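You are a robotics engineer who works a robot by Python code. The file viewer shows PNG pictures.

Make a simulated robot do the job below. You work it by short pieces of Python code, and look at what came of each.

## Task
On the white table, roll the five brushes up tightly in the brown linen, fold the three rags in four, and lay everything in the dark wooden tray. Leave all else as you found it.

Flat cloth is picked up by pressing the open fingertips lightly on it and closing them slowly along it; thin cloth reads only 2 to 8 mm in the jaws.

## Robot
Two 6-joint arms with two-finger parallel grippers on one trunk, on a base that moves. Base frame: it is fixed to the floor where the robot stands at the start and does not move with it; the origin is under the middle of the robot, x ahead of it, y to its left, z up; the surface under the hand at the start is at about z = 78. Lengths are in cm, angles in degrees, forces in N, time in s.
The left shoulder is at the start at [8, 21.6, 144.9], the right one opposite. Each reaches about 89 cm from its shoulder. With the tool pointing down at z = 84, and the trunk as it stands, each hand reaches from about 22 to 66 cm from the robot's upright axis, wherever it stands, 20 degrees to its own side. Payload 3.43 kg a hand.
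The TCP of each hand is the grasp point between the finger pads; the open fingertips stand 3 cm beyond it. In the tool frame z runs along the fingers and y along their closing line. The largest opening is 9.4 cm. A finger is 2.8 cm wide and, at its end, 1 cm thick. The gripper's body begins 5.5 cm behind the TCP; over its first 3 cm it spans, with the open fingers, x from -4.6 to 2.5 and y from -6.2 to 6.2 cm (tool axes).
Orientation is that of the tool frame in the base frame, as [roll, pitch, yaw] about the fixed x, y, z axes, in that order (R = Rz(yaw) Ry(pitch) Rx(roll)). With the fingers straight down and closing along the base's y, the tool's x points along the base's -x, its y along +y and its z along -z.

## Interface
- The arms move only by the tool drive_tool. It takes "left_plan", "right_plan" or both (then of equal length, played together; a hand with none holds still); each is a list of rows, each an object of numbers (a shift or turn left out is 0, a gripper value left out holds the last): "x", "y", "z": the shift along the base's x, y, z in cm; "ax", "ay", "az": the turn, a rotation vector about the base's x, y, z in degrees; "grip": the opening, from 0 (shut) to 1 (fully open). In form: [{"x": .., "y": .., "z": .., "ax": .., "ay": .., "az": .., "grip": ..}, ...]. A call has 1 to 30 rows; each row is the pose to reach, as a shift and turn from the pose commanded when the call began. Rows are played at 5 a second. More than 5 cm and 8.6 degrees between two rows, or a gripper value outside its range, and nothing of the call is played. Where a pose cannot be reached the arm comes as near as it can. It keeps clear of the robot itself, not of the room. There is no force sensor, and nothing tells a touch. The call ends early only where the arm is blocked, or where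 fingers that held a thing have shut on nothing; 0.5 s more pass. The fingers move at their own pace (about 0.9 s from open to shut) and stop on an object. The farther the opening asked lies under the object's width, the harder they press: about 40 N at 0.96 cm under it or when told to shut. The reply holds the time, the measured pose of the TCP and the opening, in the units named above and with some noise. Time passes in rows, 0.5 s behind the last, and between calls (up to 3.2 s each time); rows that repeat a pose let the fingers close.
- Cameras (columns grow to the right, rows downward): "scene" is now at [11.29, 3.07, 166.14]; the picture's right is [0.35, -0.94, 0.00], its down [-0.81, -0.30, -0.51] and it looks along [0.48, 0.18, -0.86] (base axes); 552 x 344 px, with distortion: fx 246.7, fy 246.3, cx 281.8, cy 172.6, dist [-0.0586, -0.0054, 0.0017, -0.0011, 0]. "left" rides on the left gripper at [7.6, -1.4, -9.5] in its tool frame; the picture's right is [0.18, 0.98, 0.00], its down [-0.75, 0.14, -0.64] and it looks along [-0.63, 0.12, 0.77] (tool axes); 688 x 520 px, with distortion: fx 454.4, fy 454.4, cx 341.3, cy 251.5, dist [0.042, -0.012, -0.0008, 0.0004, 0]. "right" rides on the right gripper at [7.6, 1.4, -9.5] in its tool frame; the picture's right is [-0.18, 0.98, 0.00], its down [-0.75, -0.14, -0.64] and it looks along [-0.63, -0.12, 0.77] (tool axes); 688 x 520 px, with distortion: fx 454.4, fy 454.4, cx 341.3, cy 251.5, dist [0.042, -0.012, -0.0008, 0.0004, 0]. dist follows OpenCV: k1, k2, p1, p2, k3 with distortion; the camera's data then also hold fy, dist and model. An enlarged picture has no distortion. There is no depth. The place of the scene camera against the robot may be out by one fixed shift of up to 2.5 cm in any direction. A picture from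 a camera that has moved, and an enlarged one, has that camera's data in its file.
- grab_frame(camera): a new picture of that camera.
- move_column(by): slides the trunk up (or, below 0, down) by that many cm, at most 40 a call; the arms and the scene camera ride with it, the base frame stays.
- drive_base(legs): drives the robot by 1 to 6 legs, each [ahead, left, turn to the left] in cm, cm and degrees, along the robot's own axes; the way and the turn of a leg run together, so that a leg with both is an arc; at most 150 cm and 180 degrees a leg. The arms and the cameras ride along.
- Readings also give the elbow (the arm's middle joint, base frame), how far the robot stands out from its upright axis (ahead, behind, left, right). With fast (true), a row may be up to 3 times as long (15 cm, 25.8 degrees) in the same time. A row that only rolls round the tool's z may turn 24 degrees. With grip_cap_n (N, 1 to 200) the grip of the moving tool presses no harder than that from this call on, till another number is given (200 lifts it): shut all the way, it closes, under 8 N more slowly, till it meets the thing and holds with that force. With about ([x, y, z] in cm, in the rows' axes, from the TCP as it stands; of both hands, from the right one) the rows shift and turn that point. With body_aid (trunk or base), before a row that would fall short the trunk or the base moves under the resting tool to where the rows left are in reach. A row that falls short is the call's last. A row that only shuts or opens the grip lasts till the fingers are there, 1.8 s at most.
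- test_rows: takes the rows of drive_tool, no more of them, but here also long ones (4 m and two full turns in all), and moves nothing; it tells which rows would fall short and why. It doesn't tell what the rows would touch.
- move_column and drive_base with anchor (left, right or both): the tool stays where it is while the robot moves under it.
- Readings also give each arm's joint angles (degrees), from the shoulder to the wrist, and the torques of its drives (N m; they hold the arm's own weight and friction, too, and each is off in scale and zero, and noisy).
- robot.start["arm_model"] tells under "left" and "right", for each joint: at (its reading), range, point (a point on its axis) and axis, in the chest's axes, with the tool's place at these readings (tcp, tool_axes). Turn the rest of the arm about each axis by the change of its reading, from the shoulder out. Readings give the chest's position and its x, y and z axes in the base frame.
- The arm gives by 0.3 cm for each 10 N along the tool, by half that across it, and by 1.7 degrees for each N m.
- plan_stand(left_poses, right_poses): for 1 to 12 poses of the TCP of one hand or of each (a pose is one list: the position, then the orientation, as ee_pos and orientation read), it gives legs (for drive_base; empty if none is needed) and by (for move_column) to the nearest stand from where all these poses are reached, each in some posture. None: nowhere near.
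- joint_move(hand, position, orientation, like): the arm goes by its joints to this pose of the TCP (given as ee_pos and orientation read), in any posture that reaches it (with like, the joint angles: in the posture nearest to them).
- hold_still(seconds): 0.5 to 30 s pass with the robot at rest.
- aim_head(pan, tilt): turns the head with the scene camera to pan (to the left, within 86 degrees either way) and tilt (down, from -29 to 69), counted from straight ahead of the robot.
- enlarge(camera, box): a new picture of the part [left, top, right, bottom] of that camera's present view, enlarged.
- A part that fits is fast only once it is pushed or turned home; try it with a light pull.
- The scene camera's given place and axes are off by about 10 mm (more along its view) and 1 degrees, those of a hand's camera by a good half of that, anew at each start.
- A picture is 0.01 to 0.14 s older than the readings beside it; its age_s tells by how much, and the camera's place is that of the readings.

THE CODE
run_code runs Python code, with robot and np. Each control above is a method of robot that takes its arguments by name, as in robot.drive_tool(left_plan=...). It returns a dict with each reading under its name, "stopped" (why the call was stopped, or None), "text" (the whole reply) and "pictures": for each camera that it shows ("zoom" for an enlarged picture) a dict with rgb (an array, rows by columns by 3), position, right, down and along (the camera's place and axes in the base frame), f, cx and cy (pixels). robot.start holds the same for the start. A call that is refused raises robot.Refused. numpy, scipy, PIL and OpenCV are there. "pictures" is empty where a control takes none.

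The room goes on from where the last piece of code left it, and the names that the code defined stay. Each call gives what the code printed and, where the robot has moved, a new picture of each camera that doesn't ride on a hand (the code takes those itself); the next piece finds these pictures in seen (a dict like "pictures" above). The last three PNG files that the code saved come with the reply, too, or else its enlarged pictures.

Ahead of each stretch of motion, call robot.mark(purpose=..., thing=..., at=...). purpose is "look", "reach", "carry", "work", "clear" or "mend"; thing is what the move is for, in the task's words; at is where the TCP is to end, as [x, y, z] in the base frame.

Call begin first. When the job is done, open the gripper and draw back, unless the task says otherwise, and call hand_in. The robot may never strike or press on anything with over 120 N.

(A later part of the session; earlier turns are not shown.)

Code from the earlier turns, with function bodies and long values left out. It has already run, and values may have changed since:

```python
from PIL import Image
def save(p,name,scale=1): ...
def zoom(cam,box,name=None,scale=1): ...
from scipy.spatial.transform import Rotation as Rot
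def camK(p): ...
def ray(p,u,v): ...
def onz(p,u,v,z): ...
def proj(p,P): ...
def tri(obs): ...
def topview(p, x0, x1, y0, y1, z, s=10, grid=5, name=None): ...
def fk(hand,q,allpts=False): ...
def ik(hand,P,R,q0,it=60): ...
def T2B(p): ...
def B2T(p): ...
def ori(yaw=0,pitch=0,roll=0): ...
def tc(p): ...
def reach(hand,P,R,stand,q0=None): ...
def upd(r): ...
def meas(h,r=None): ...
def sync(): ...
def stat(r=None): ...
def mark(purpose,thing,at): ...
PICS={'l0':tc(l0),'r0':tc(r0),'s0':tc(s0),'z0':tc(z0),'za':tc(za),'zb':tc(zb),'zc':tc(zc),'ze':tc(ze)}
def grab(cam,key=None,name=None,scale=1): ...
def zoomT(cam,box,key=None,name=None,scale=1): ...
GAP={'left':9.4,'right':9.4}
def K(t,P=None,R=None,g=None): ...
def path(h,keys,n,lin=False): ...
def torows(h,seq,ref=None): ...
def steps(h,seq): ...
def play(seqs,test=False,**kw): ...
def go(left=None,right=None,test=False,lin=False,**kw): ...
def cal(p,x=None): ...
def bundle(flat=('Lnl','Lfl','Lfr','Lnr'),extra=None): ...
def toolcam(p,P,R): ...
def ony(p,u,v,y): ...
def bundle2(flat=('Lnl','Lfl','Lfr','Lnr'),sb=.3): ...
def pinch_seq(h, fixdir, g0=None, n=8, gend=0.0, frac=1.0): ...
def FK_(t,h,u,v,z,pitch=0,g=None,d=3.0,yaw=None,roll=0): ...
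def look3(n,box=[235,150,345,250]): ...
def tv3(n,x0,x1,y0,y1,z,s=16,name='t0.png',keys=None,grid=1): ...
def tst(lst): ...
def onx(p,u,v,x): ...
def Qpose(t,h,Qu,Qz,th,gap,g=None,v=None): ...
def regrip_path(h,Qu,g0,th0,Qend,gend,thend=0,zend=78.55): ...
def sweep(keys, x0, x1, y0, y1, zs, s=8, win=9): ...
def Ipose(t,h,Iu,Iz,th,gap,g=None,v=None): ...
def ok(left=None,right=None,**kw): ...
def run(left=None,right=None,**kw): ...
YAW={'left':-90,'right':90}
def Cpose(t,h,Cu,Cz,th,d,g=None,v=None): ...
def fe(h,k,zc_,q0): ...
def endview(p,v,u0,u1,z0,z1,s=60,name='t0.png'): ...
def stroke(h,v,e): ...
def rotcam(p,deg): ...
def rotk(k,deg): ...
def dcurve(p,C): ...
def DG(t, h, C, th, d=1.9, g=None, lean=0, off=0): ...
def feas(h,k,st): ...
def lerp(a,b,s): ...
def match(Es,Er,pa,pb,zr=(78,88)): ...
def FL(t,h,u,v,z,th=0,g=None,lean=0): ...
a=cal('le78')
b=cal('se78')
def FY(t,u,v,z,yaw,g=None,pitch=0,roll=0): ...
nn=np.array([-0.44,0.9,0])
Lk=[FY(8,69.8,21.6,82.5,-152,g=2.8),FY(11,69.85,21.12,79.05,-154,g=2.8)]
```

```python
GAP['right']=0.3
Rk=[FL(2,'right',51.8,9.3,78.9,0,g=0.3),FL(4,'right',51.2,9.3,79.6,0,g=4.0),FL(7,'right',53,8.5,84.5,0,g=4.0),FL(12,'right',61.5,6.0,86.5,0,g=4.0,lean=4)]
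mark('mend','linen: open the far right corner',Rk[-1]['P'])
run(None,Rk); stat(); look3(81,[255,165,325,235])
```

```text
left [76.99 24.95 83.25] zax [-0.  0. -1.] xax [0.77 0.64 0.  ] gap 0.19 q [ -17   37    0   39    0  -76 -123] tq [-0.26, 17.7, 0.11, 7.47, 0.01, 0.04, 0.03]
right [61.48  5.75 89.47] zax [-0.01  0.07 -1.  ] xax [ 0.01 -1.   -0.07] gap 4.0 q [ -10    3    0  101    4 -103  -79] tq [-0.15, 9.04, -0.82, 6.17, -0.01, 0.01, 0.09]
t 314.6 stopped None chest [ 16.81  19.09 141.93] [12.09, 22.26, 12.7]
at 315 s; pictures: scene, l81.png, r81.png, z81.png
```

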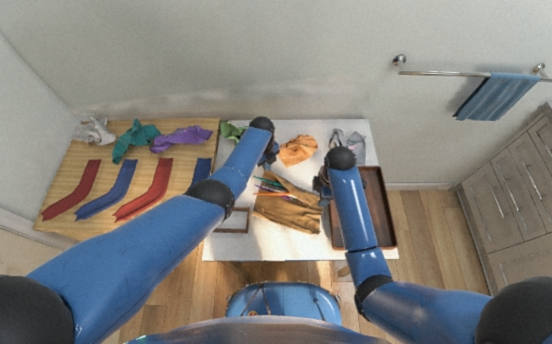

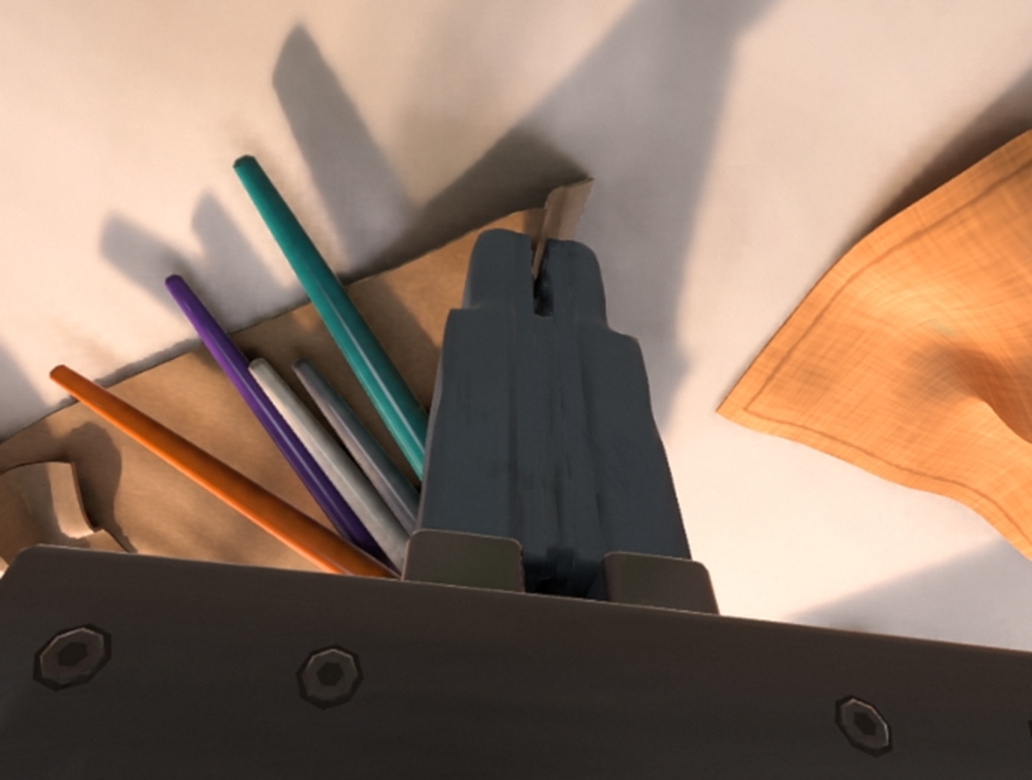

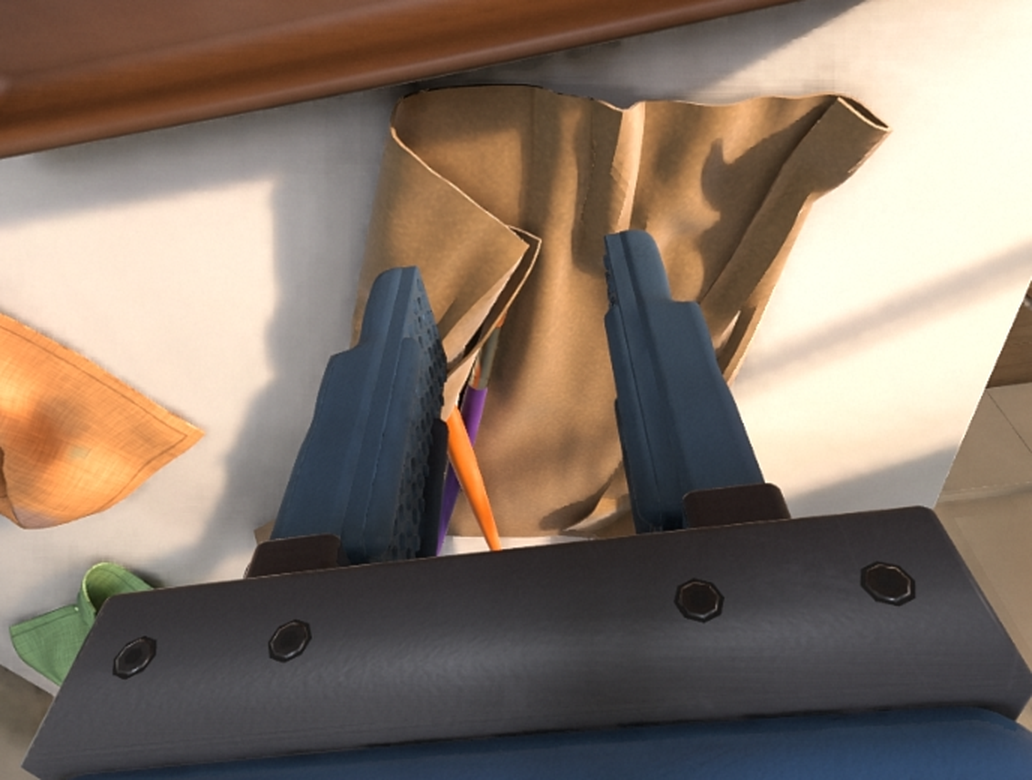

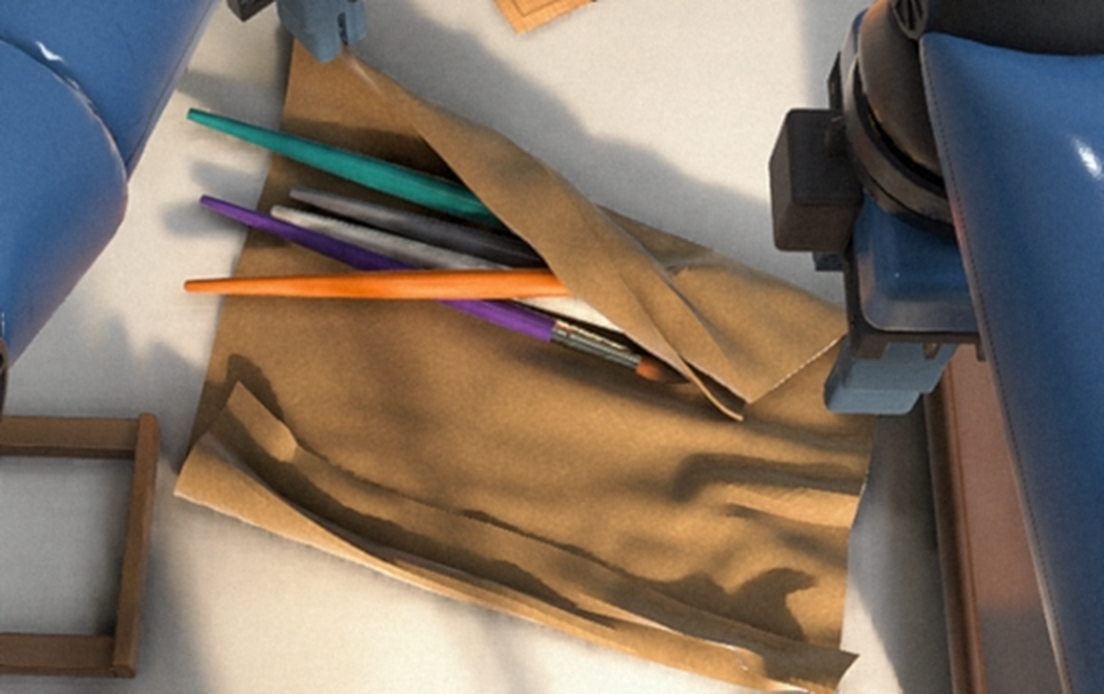

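```python
zoomT('right',[270,120,400,280],'re81','t0.png',1.6)
zoomT('scene',[288,188,312,212],'se81','t1.png',2.2)
print(tri([(cal('r81'),530/1.5,243/1.5),(cal('z81'),750/2,403/2)]),tri([(cal('r81'),540/1.5,238/1.5),(cal('z81'),742/2,419/2)]),tri([(cal('r81'),450/1.5,372/1.5),(cal('z81'),680/2,352/2)]))
```

```text
(array([61.47,  9.06, 79.41]), [0.04, 0.04]) (array([61.12,  9.32, 78.78]), [0.01, 0.01]) (array([63.77, 11.82, 81.58]), [1.09, 1.09])
at 315 s; pictures: t0.png, t1.png
```

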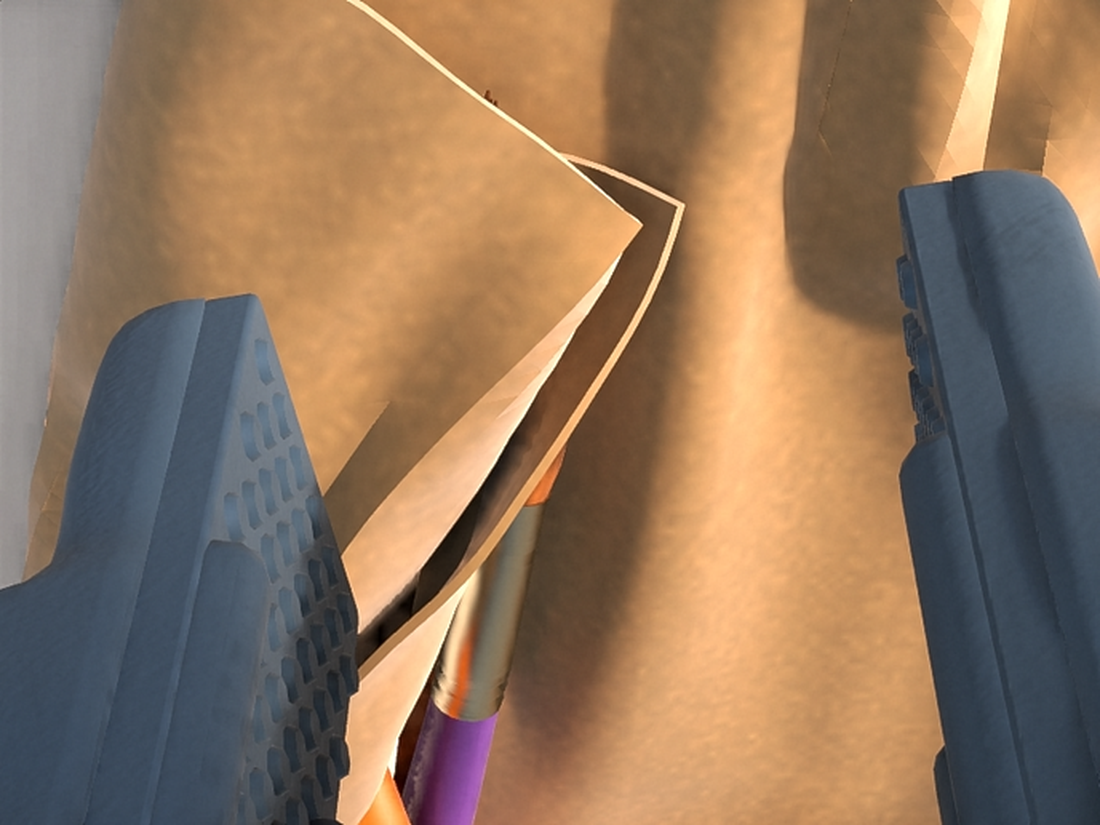

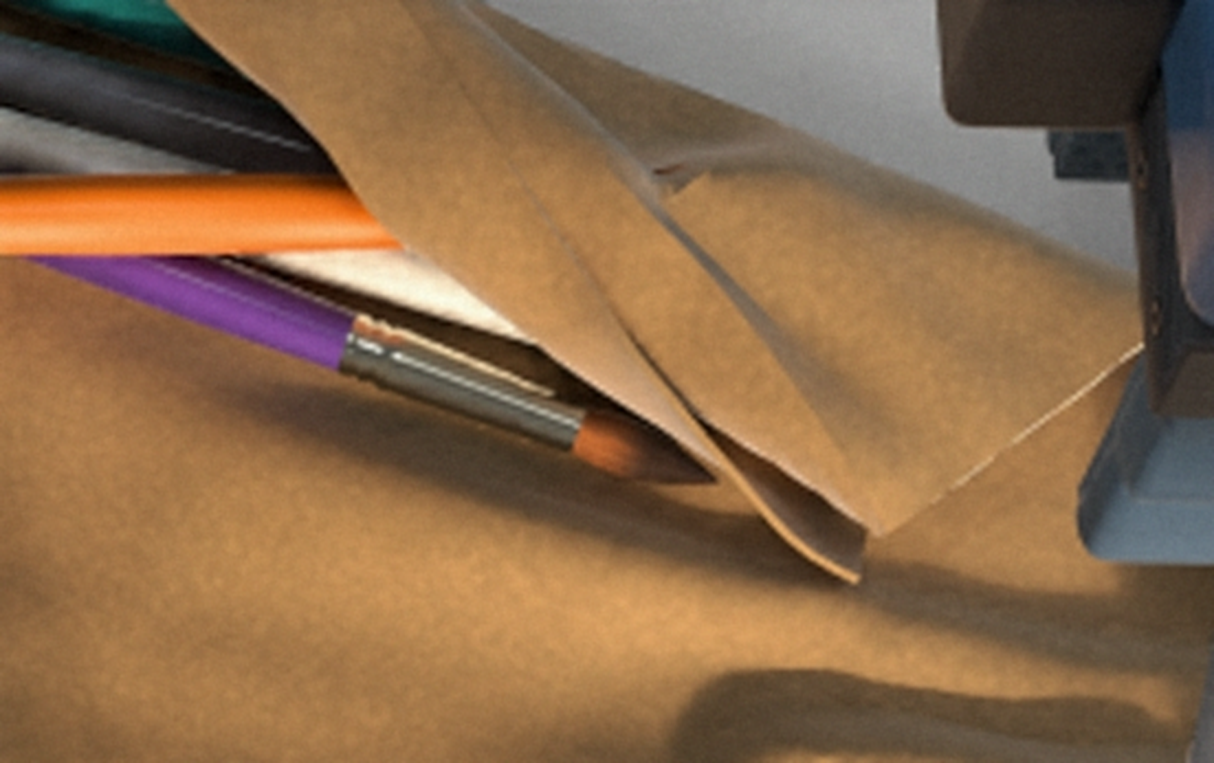

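```python
zoomT('scene',[255,160,325,245],'sf81')
ims=[topview(cal(k),46,80,0,35,78.4,s=22,grid=2) for k in ['sf81','r81']]
Image.fromarray(np.hstack(ims)).save('t0.png')
```

```text
at 315 s; pictures: t0.png
```

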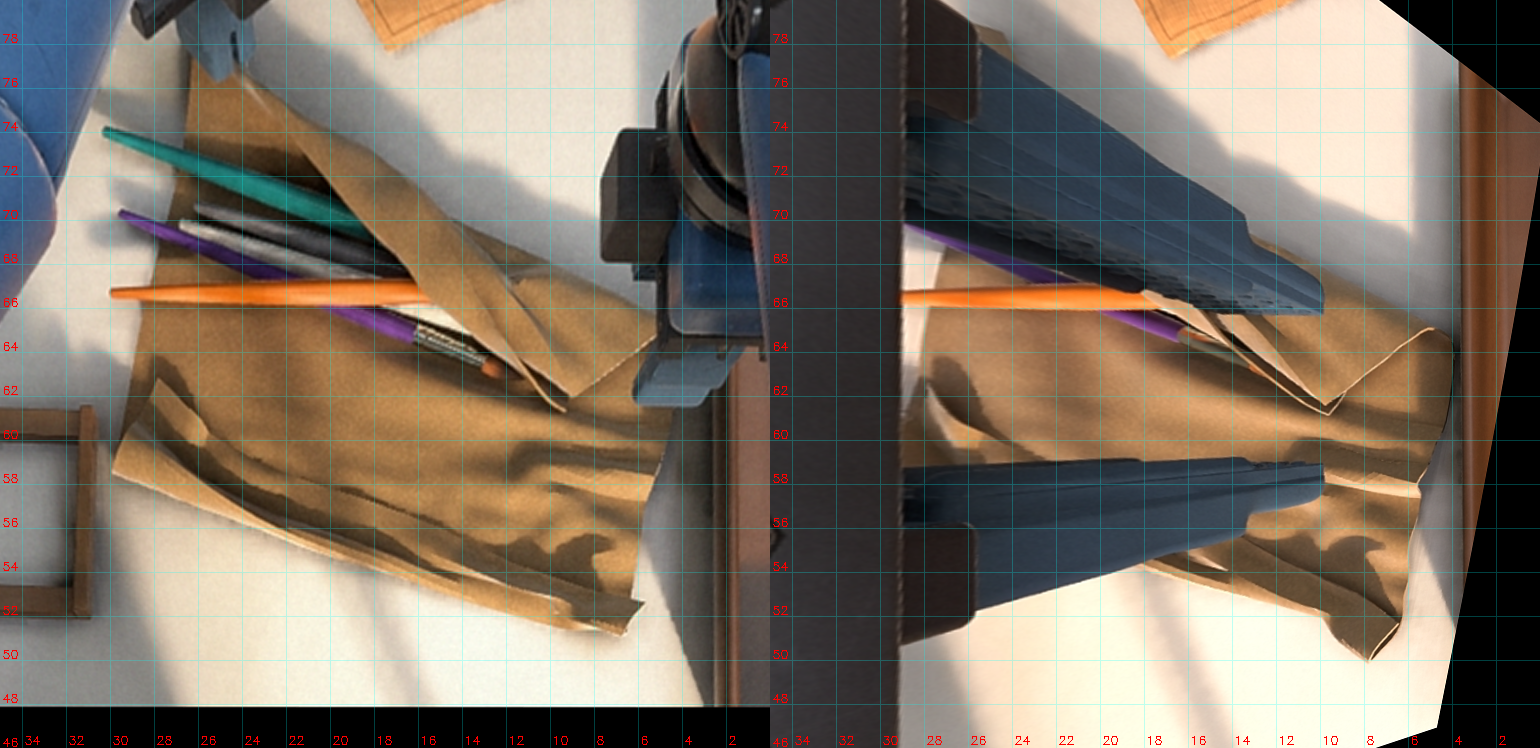

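```python
def FR(t,h,u,v,z,th=0,g=None,lean=0,rz=0,d=0):
    k=DG(t,h,[0,0,0],th,d=d,g=g,lean=lean); Rz=Rot.from_euler('z',rz,degrees=True).as_matrix()
    return K(t,np.array([u,v,z],float)+Rz@k['P'],Rz@k['R'],g)
Rk=[FR(5,'right',63.2,18,83.5,0,g=0.4,lean=18,rz=-6),FR(9,'right',63.6,25.3,80.0,0,g=0.4,lean=27,rz=-12),FR(11,'right',63.9,25.5,78.95,0,g=0.4,lean=27,rz=-14),FR(16,'right',66.4,25.2,78.95,0,g=0.4,lean=27,rz=-17),FR(18,'right',65.6,24.5,80.8,0,g=1.5,lean=26,rz=-16),FR(23,'right',64.5,13.5,85,0,g=7.5,lean=15,rz=-14)]
mark('work','brushes: line them up',[66.4,24,81.6])
run(None,Rk); stat(); look3(82,[255,165,325,235])
```

```text
left [77.02 24.96 83.24] zax [-0.  0. -1.] xax [0.77 0.64 0.  ] gap 0.19 q [ -17   37    0   39    0  -76 -123] tq [-0.26, 17.44, 0.36, 7.76, 0.02, 0.08, 0.05]
right [64.32 12.67 87.95] zax [ 0.06  0.25 -0.97] xax [-0.23 -0.94 -0.26] gap 7.56 q [-14   6   0  93  13 -92 -60] tq [0.45, 10.1, -0.88, 6.29, 0.19, 0.03, 0.04]
t 319.6 stopped None chest [ 16.83  19.11 141.93] [12.09, 22.26, 12.7]
at 320 s; pictures: scene, l82.png, r82.png, z82.png
```

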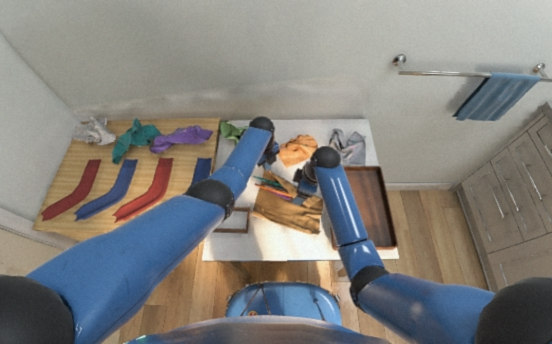

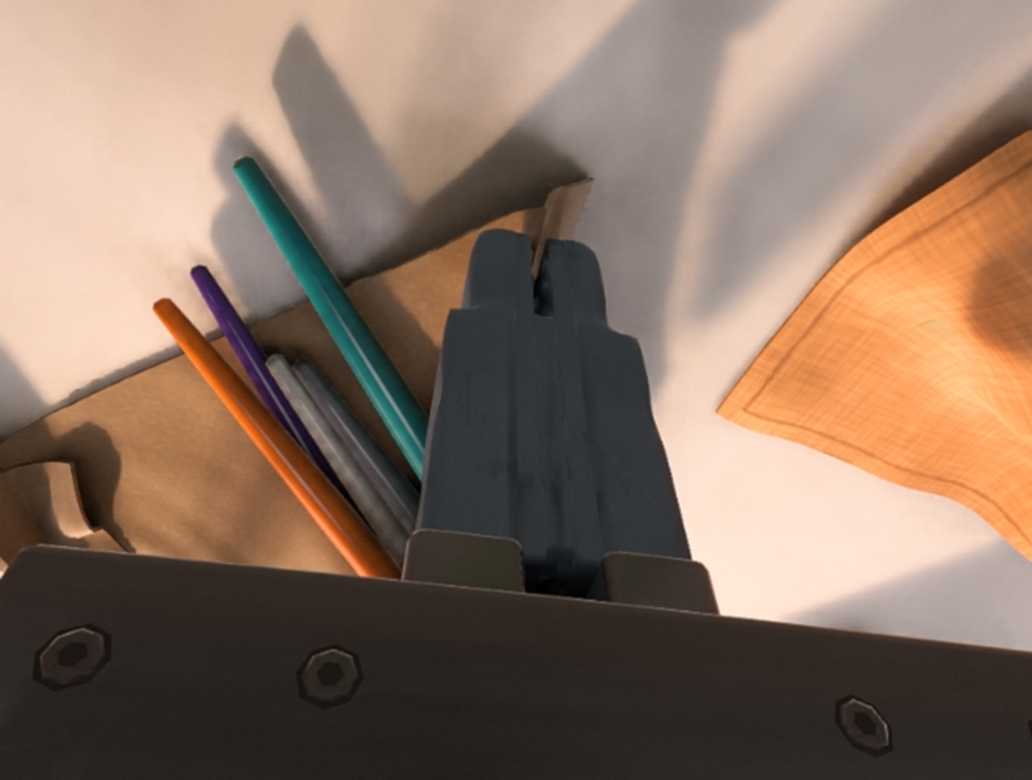

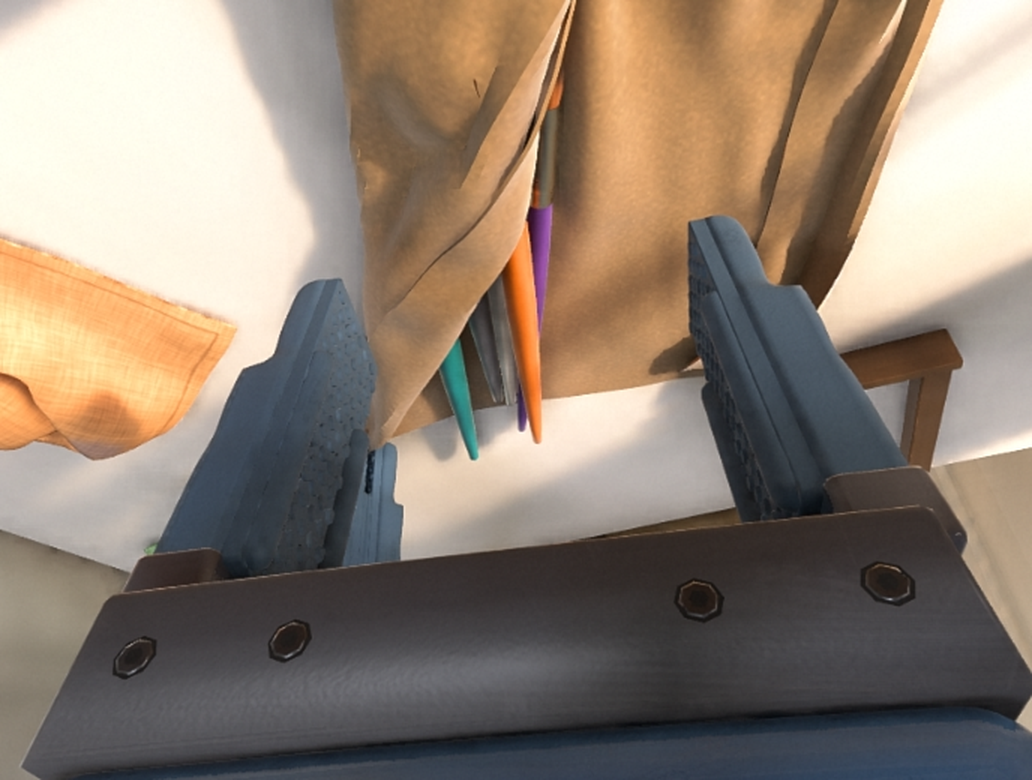

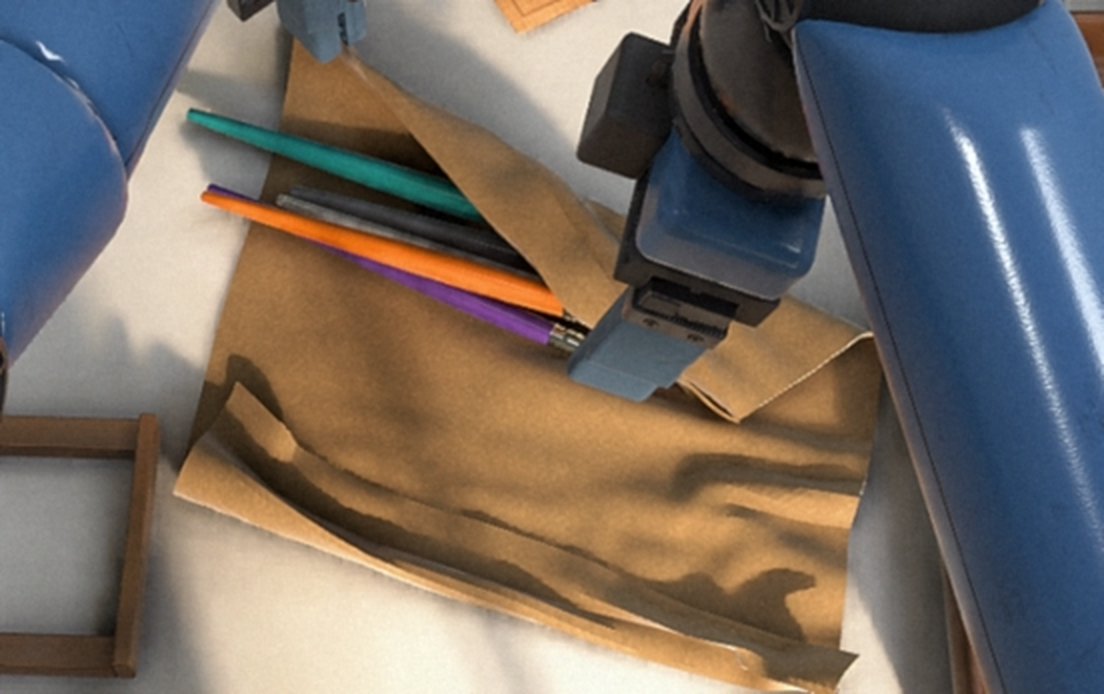

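```python
look3(83,[245,150,335,245]); stat(); print(YAW, GAP)
```

```text
left [77.02 24.96 83.24] zax [-0.  0. -1.] xax [0.77 0.64 0.  ] gap 0.19 q [ -17   37    0   39    0  -76 -123] tq [-0.26, 17.44, 0.36, 7.76, 0.02, 0.08, 0.05]
right [64.32 12.67 87.95] zax [ 0.06  0.25 -0.97] xax [-0.23 -0.94 -0.26] gap 7.56 q [-14   6   0  93  13 -92 -60] tq [0.45, 10.1, -0.88, 6.29, 0.19, 0.03, 0.04]
t 319.6 stopped None chest [ 16.83  19.11 141.93] [12.09, 22.26, 12.7]
{'left': -90, 'right': 90} {'left': np.float64(0.0), 'right': np.float64(7.5)}
at 320 s; pictures: l83.png, r83.png, z83.png
```

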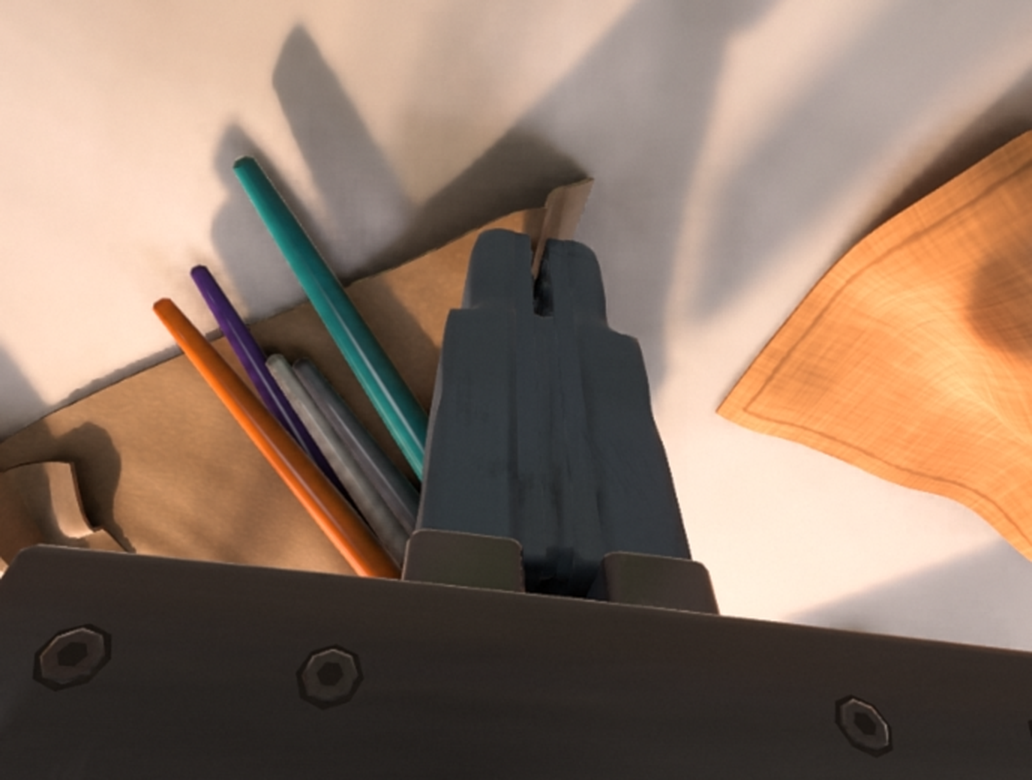

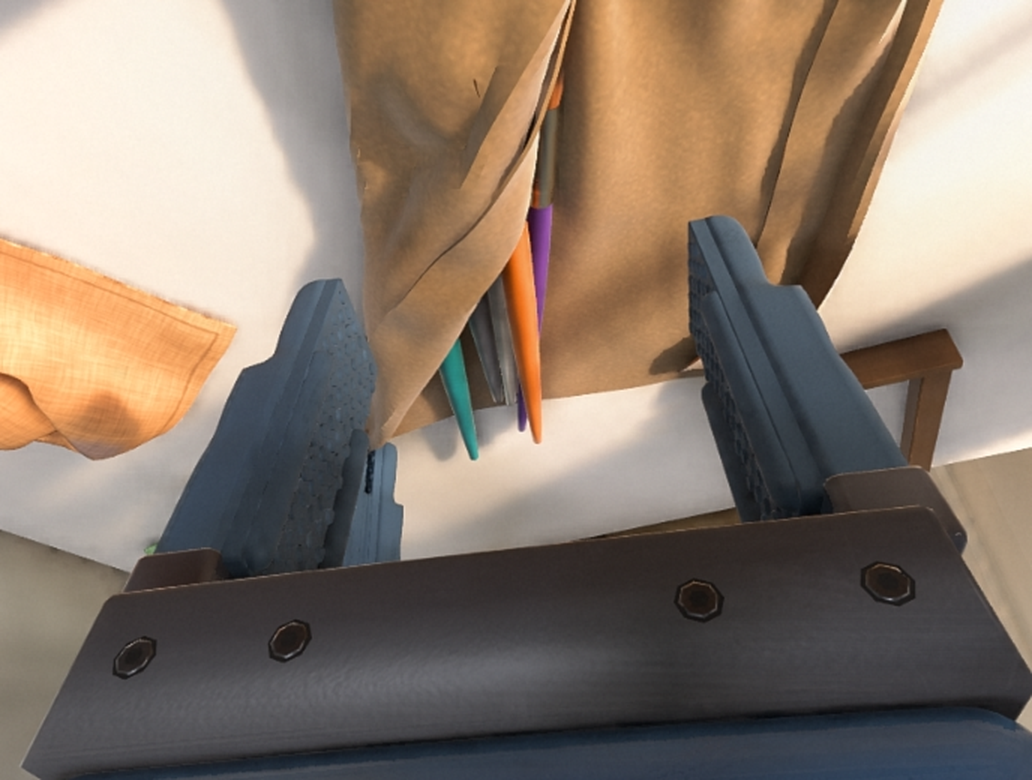

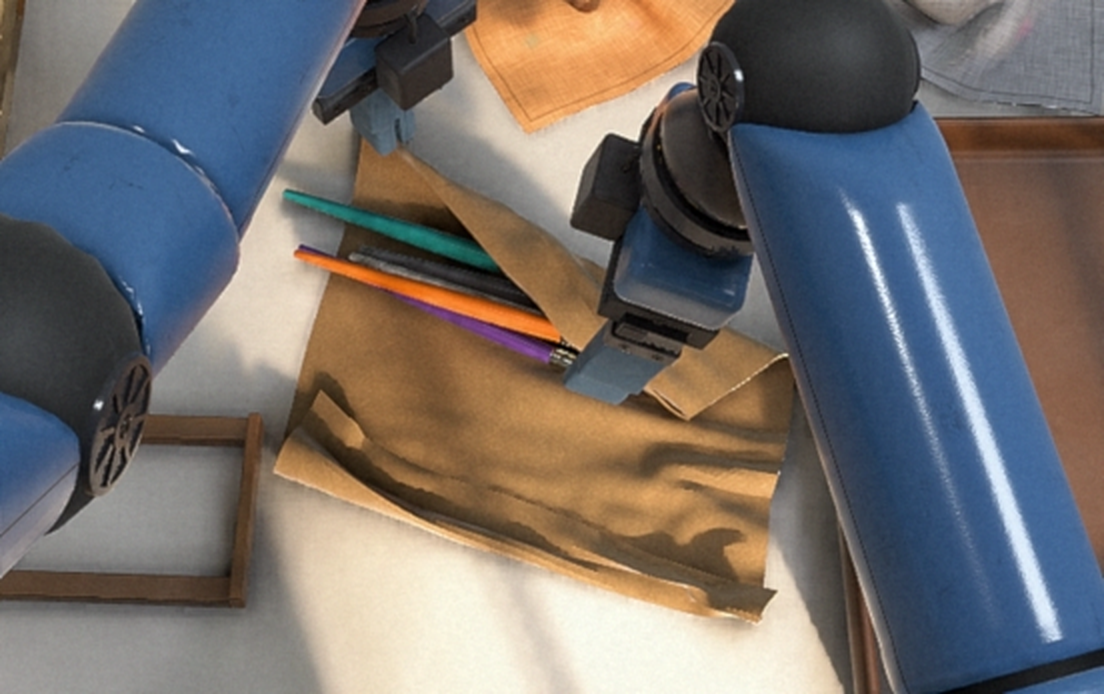

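```python
topview(cal('z83'),46,84,0,36,78.6,s=26,grid=2,name='t0.png')
topview(cal('r83'),56,80,4,34,78.9,s=32,grid=1,name='t1.png')
topview(cal('l83'),60,84,16,36,78.5,s=40,grid=1,name='t2.png')
```

```text
at 320 s; pictures: t0.png, t1.png, t2.png
```

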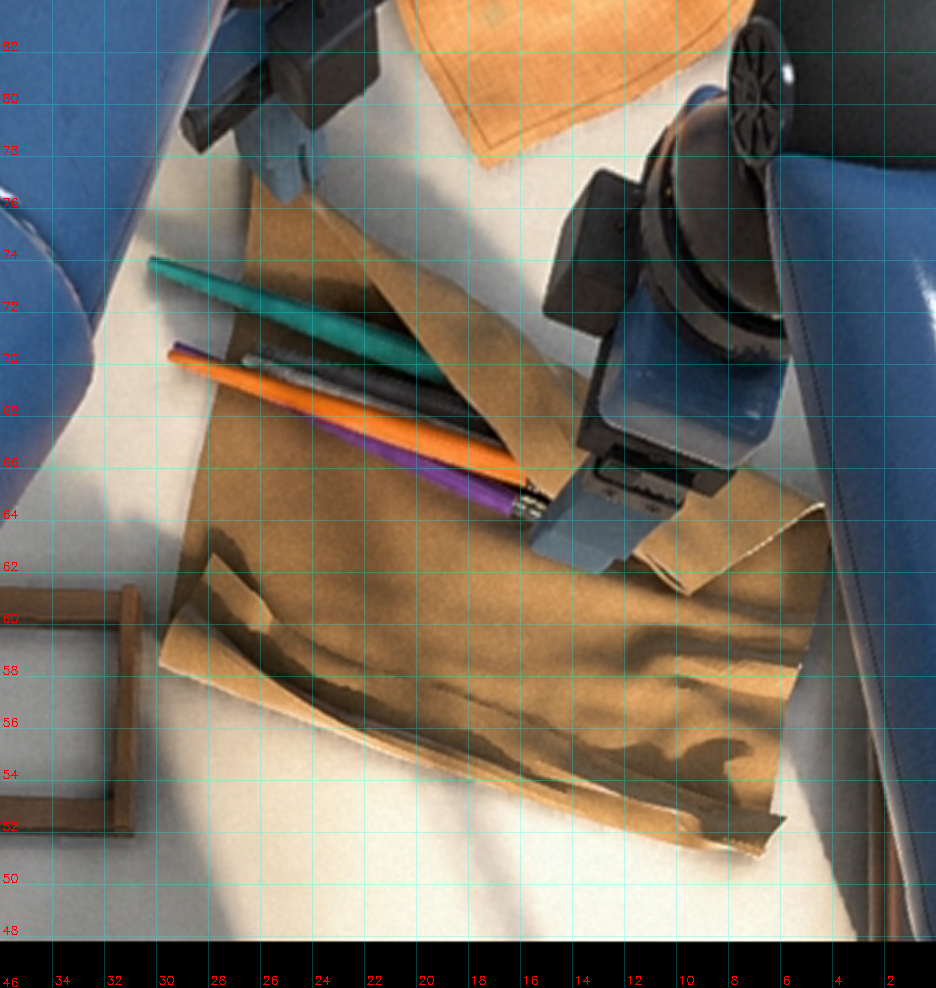

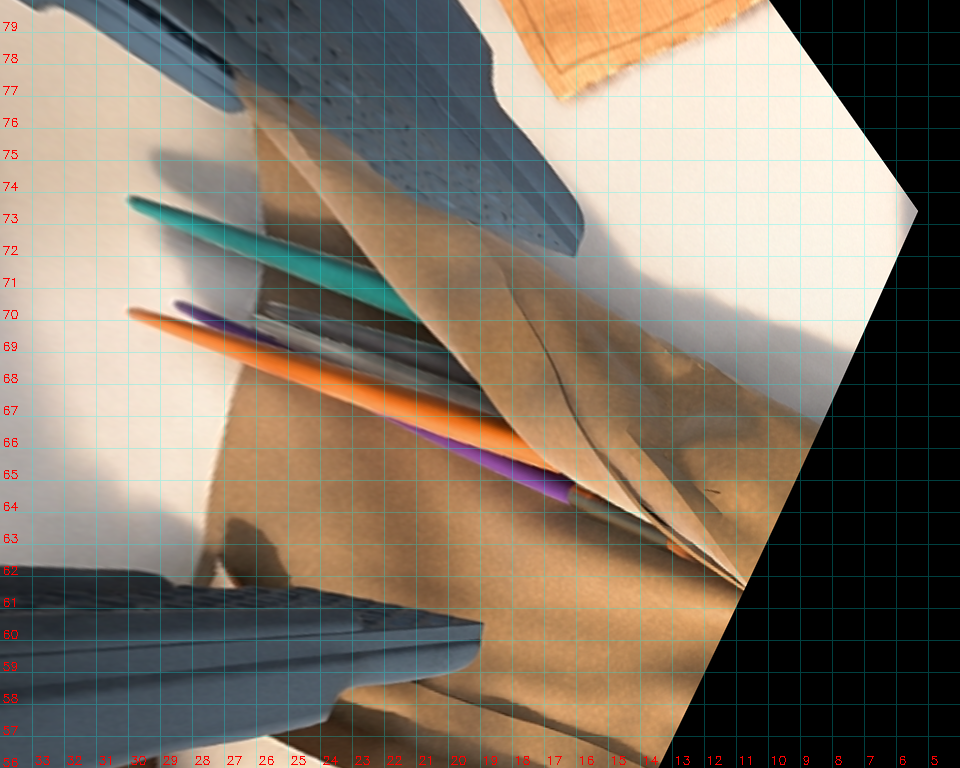

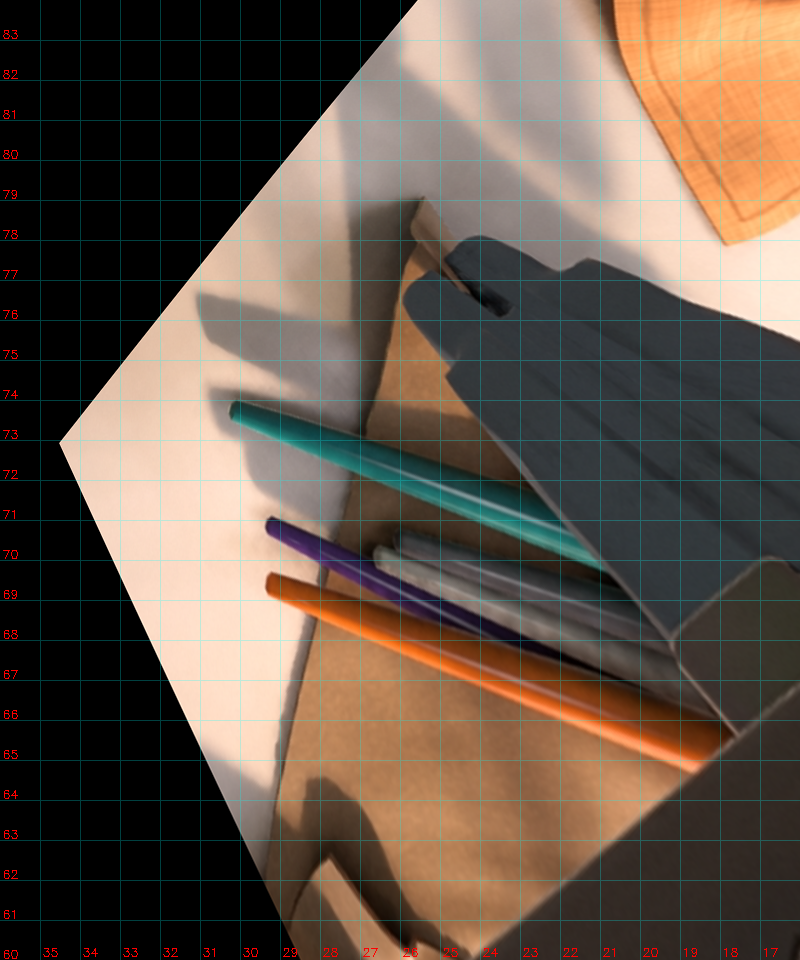

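```python
mark('work','brown linen',[66.8,27.1,82.6])
L=[FY(3,75.0,25.3,82.4,-130),FY(6,72.0,25.9,83.2,-118),FY(9,68.8,26.6,82.0,-108),FY(12,66.8,27.1,79.9,-104)]
run(L,None)
look3(84,[245,150,335,245]); stat()
```

```text
left [66.75 27.06 82.93] zax [ 0. -0. -1.] xax [ 0.24  0.97 -0.  ] gap 0.19 q [-18  14   0  75   0 -89 -86] tq [-0.77, 12.5, 0.5, 8.36, 0.03, 0.0, 0.06]
right [64.24 12.7  87.91] zax [ 0.06  0.25 -0.97] xax [-0.23 -0.94 -0.26] gap 7.56 q [-15   6   0  93  13 -92 -60] tq [0.42, 9.68, -0.79, 6.34, 0.26, 0.11, 0.03]
t 322.2 stopped None chest [ 16.78  19.11 141.93] [12.09, 22.26, 12.7]
at 322 s; pictures: scene, l84.png, r84.png, z84.png
```

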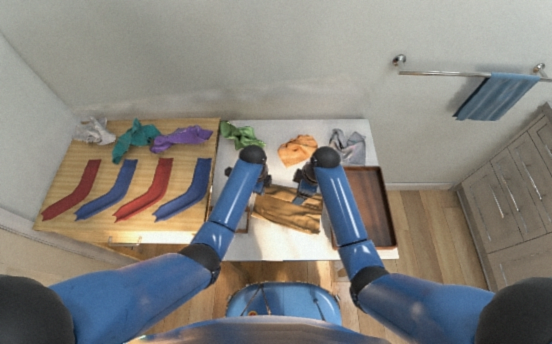

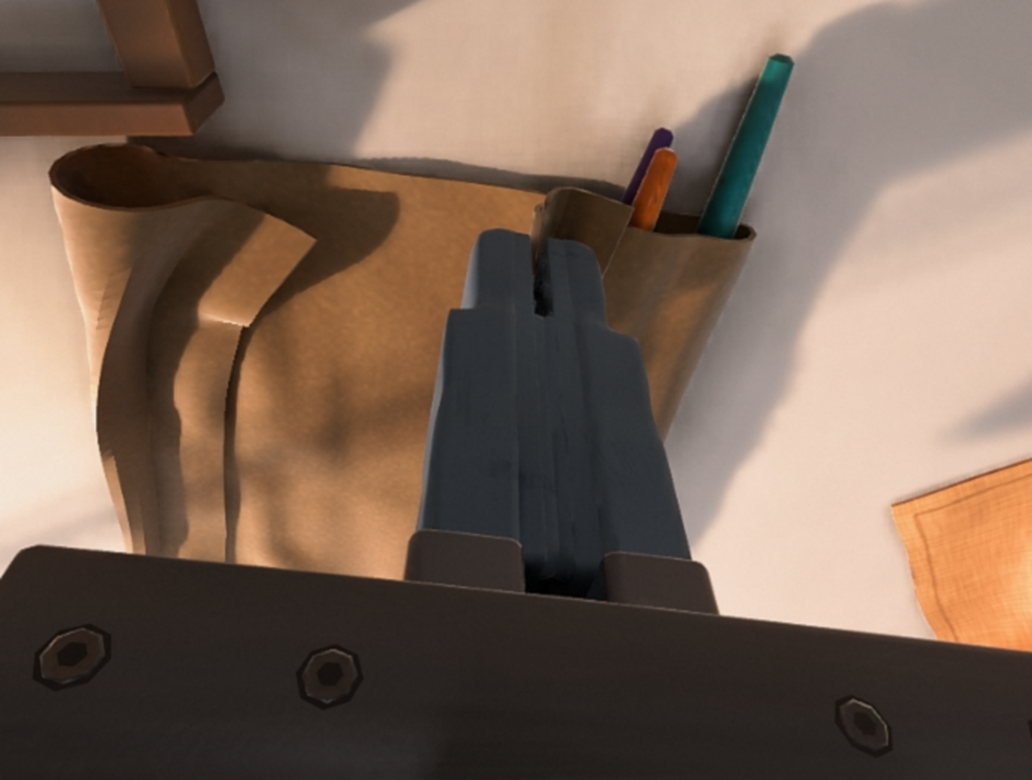

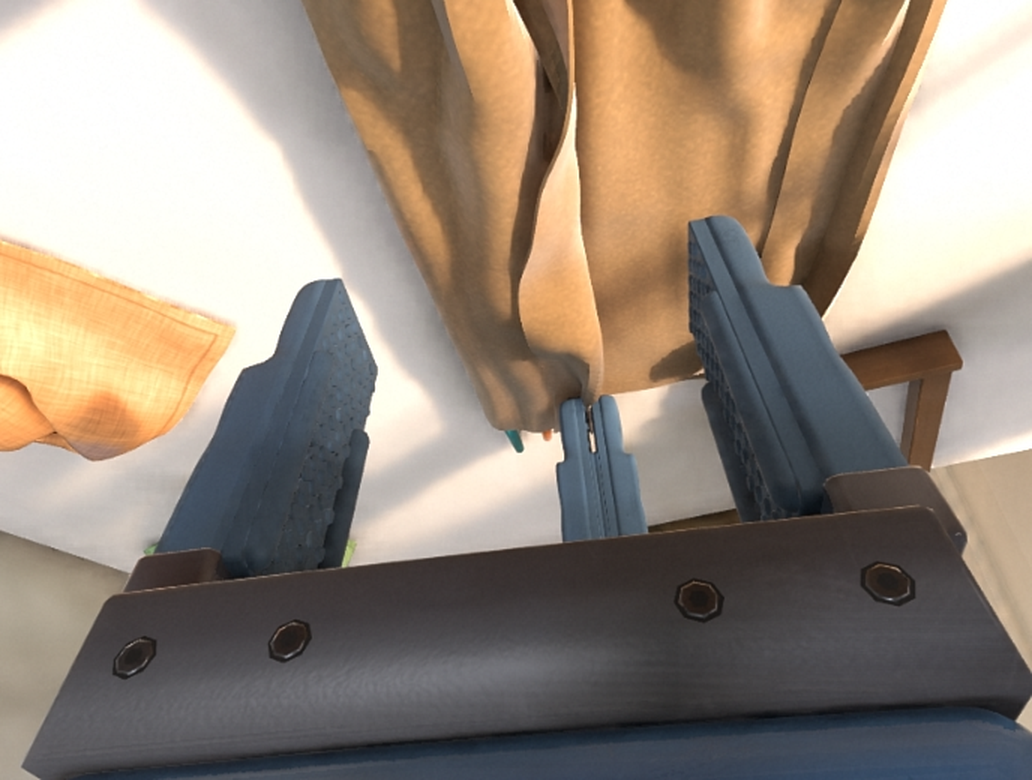

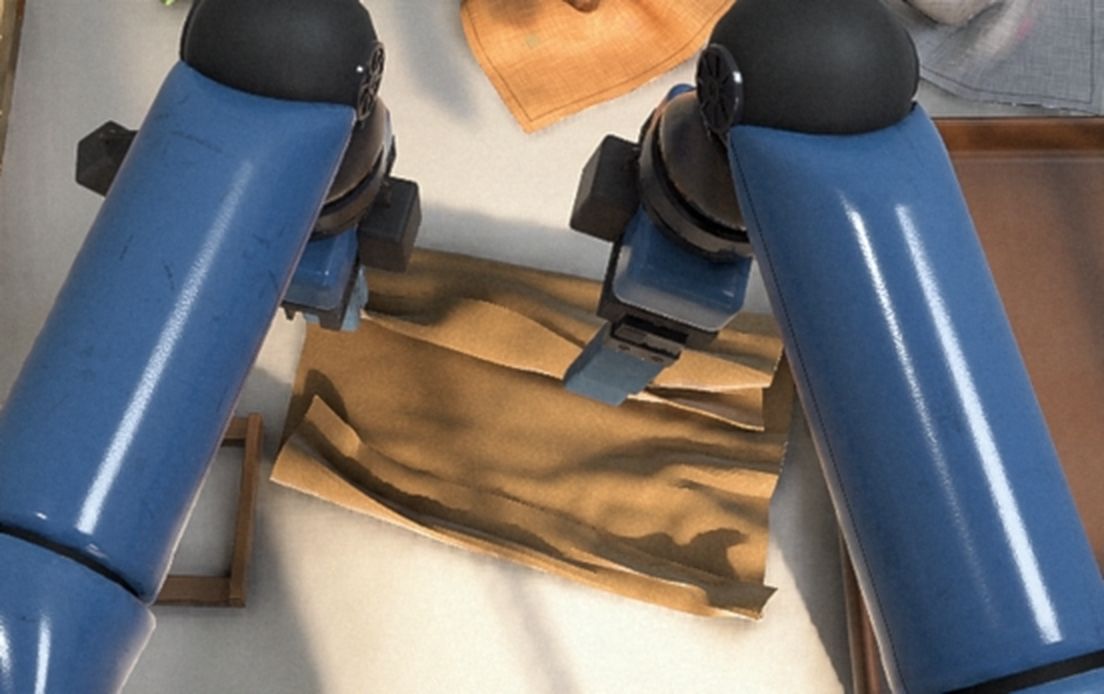

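```python
topview(cal('z84'),46,78,0,36,78.8,s=28,grid=2,name='t0.png')
topview(cal('r84'),52,76,6,34,79.0,s=34,grid=1,name='t1.png')
topview(cal('l84'),54,78,18,36,78.6,s=40,grid=1,name='t2.png')
```

```text
at 322 s; pictures: t0.png, t1.png, t2.png
```

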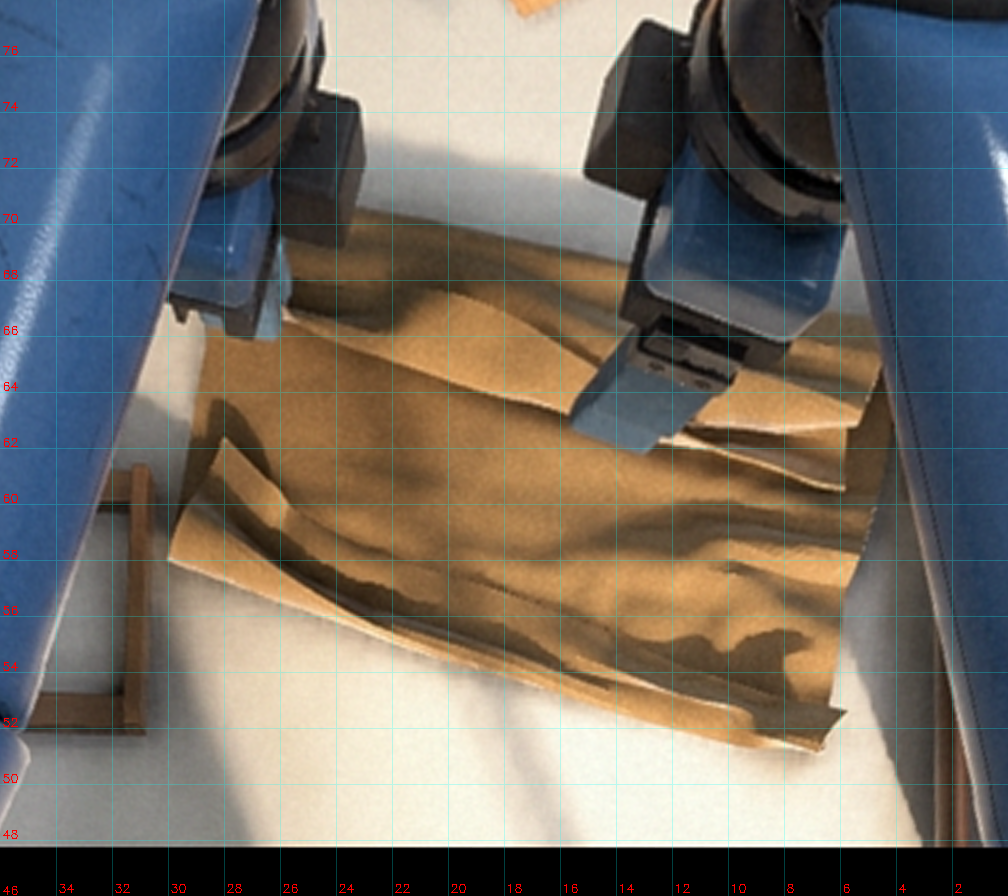

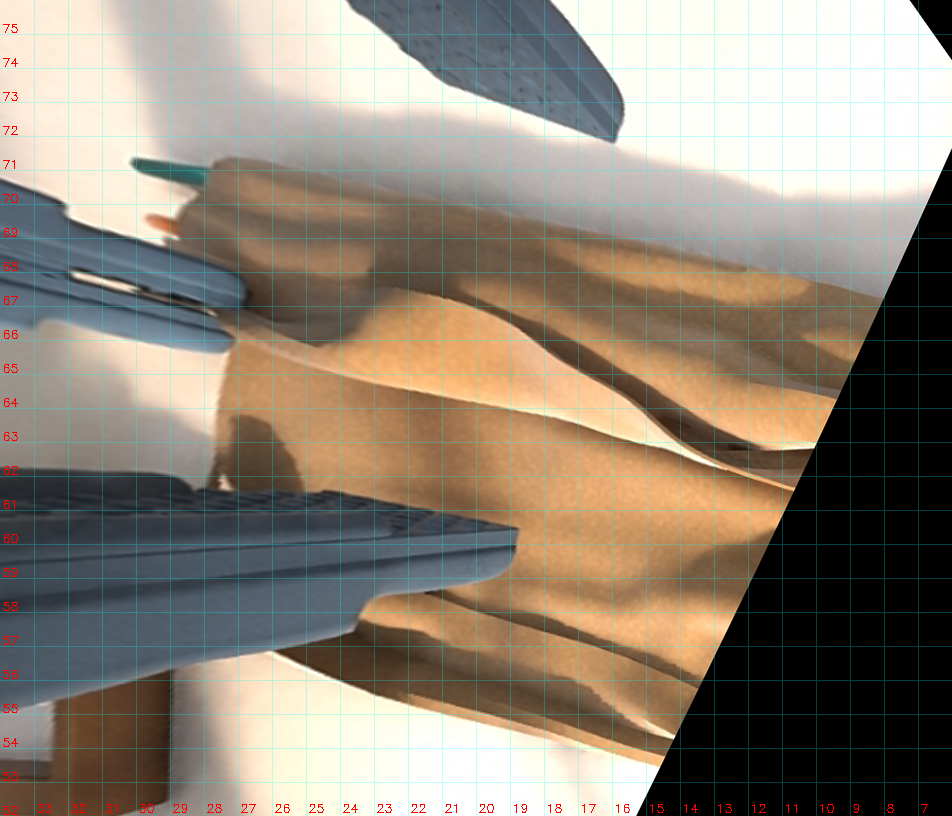

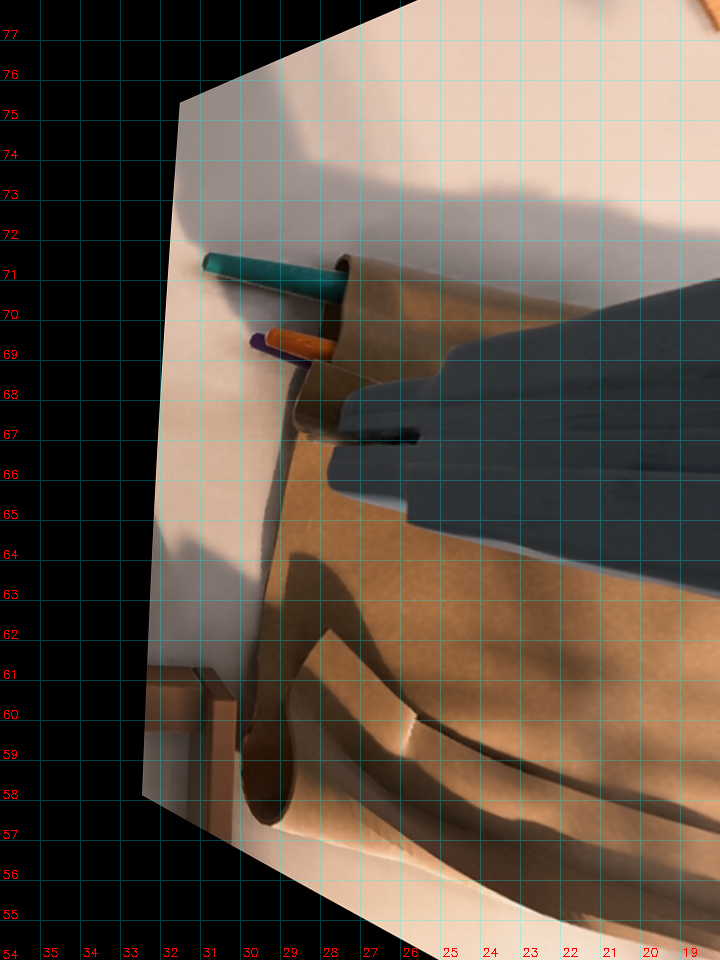

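```python
zoomT('right',[420,0,660,260],'zr84','t0.png',1.6)
zoomT('left',[0,70,300,380],'zl84','t1.png',1.6)
zoomT('scene',[252,200,324,238],'zs84','t2.png',2)
for k in ['zr84','zl84','zs84']: print(PICS[k]['rgb'].shape)
```

```text
(516, 688, 3)
(516, 688, 3)
(347, 552, 3)
at 322 s; pictures: t0.png, t1.png, t2.png
```

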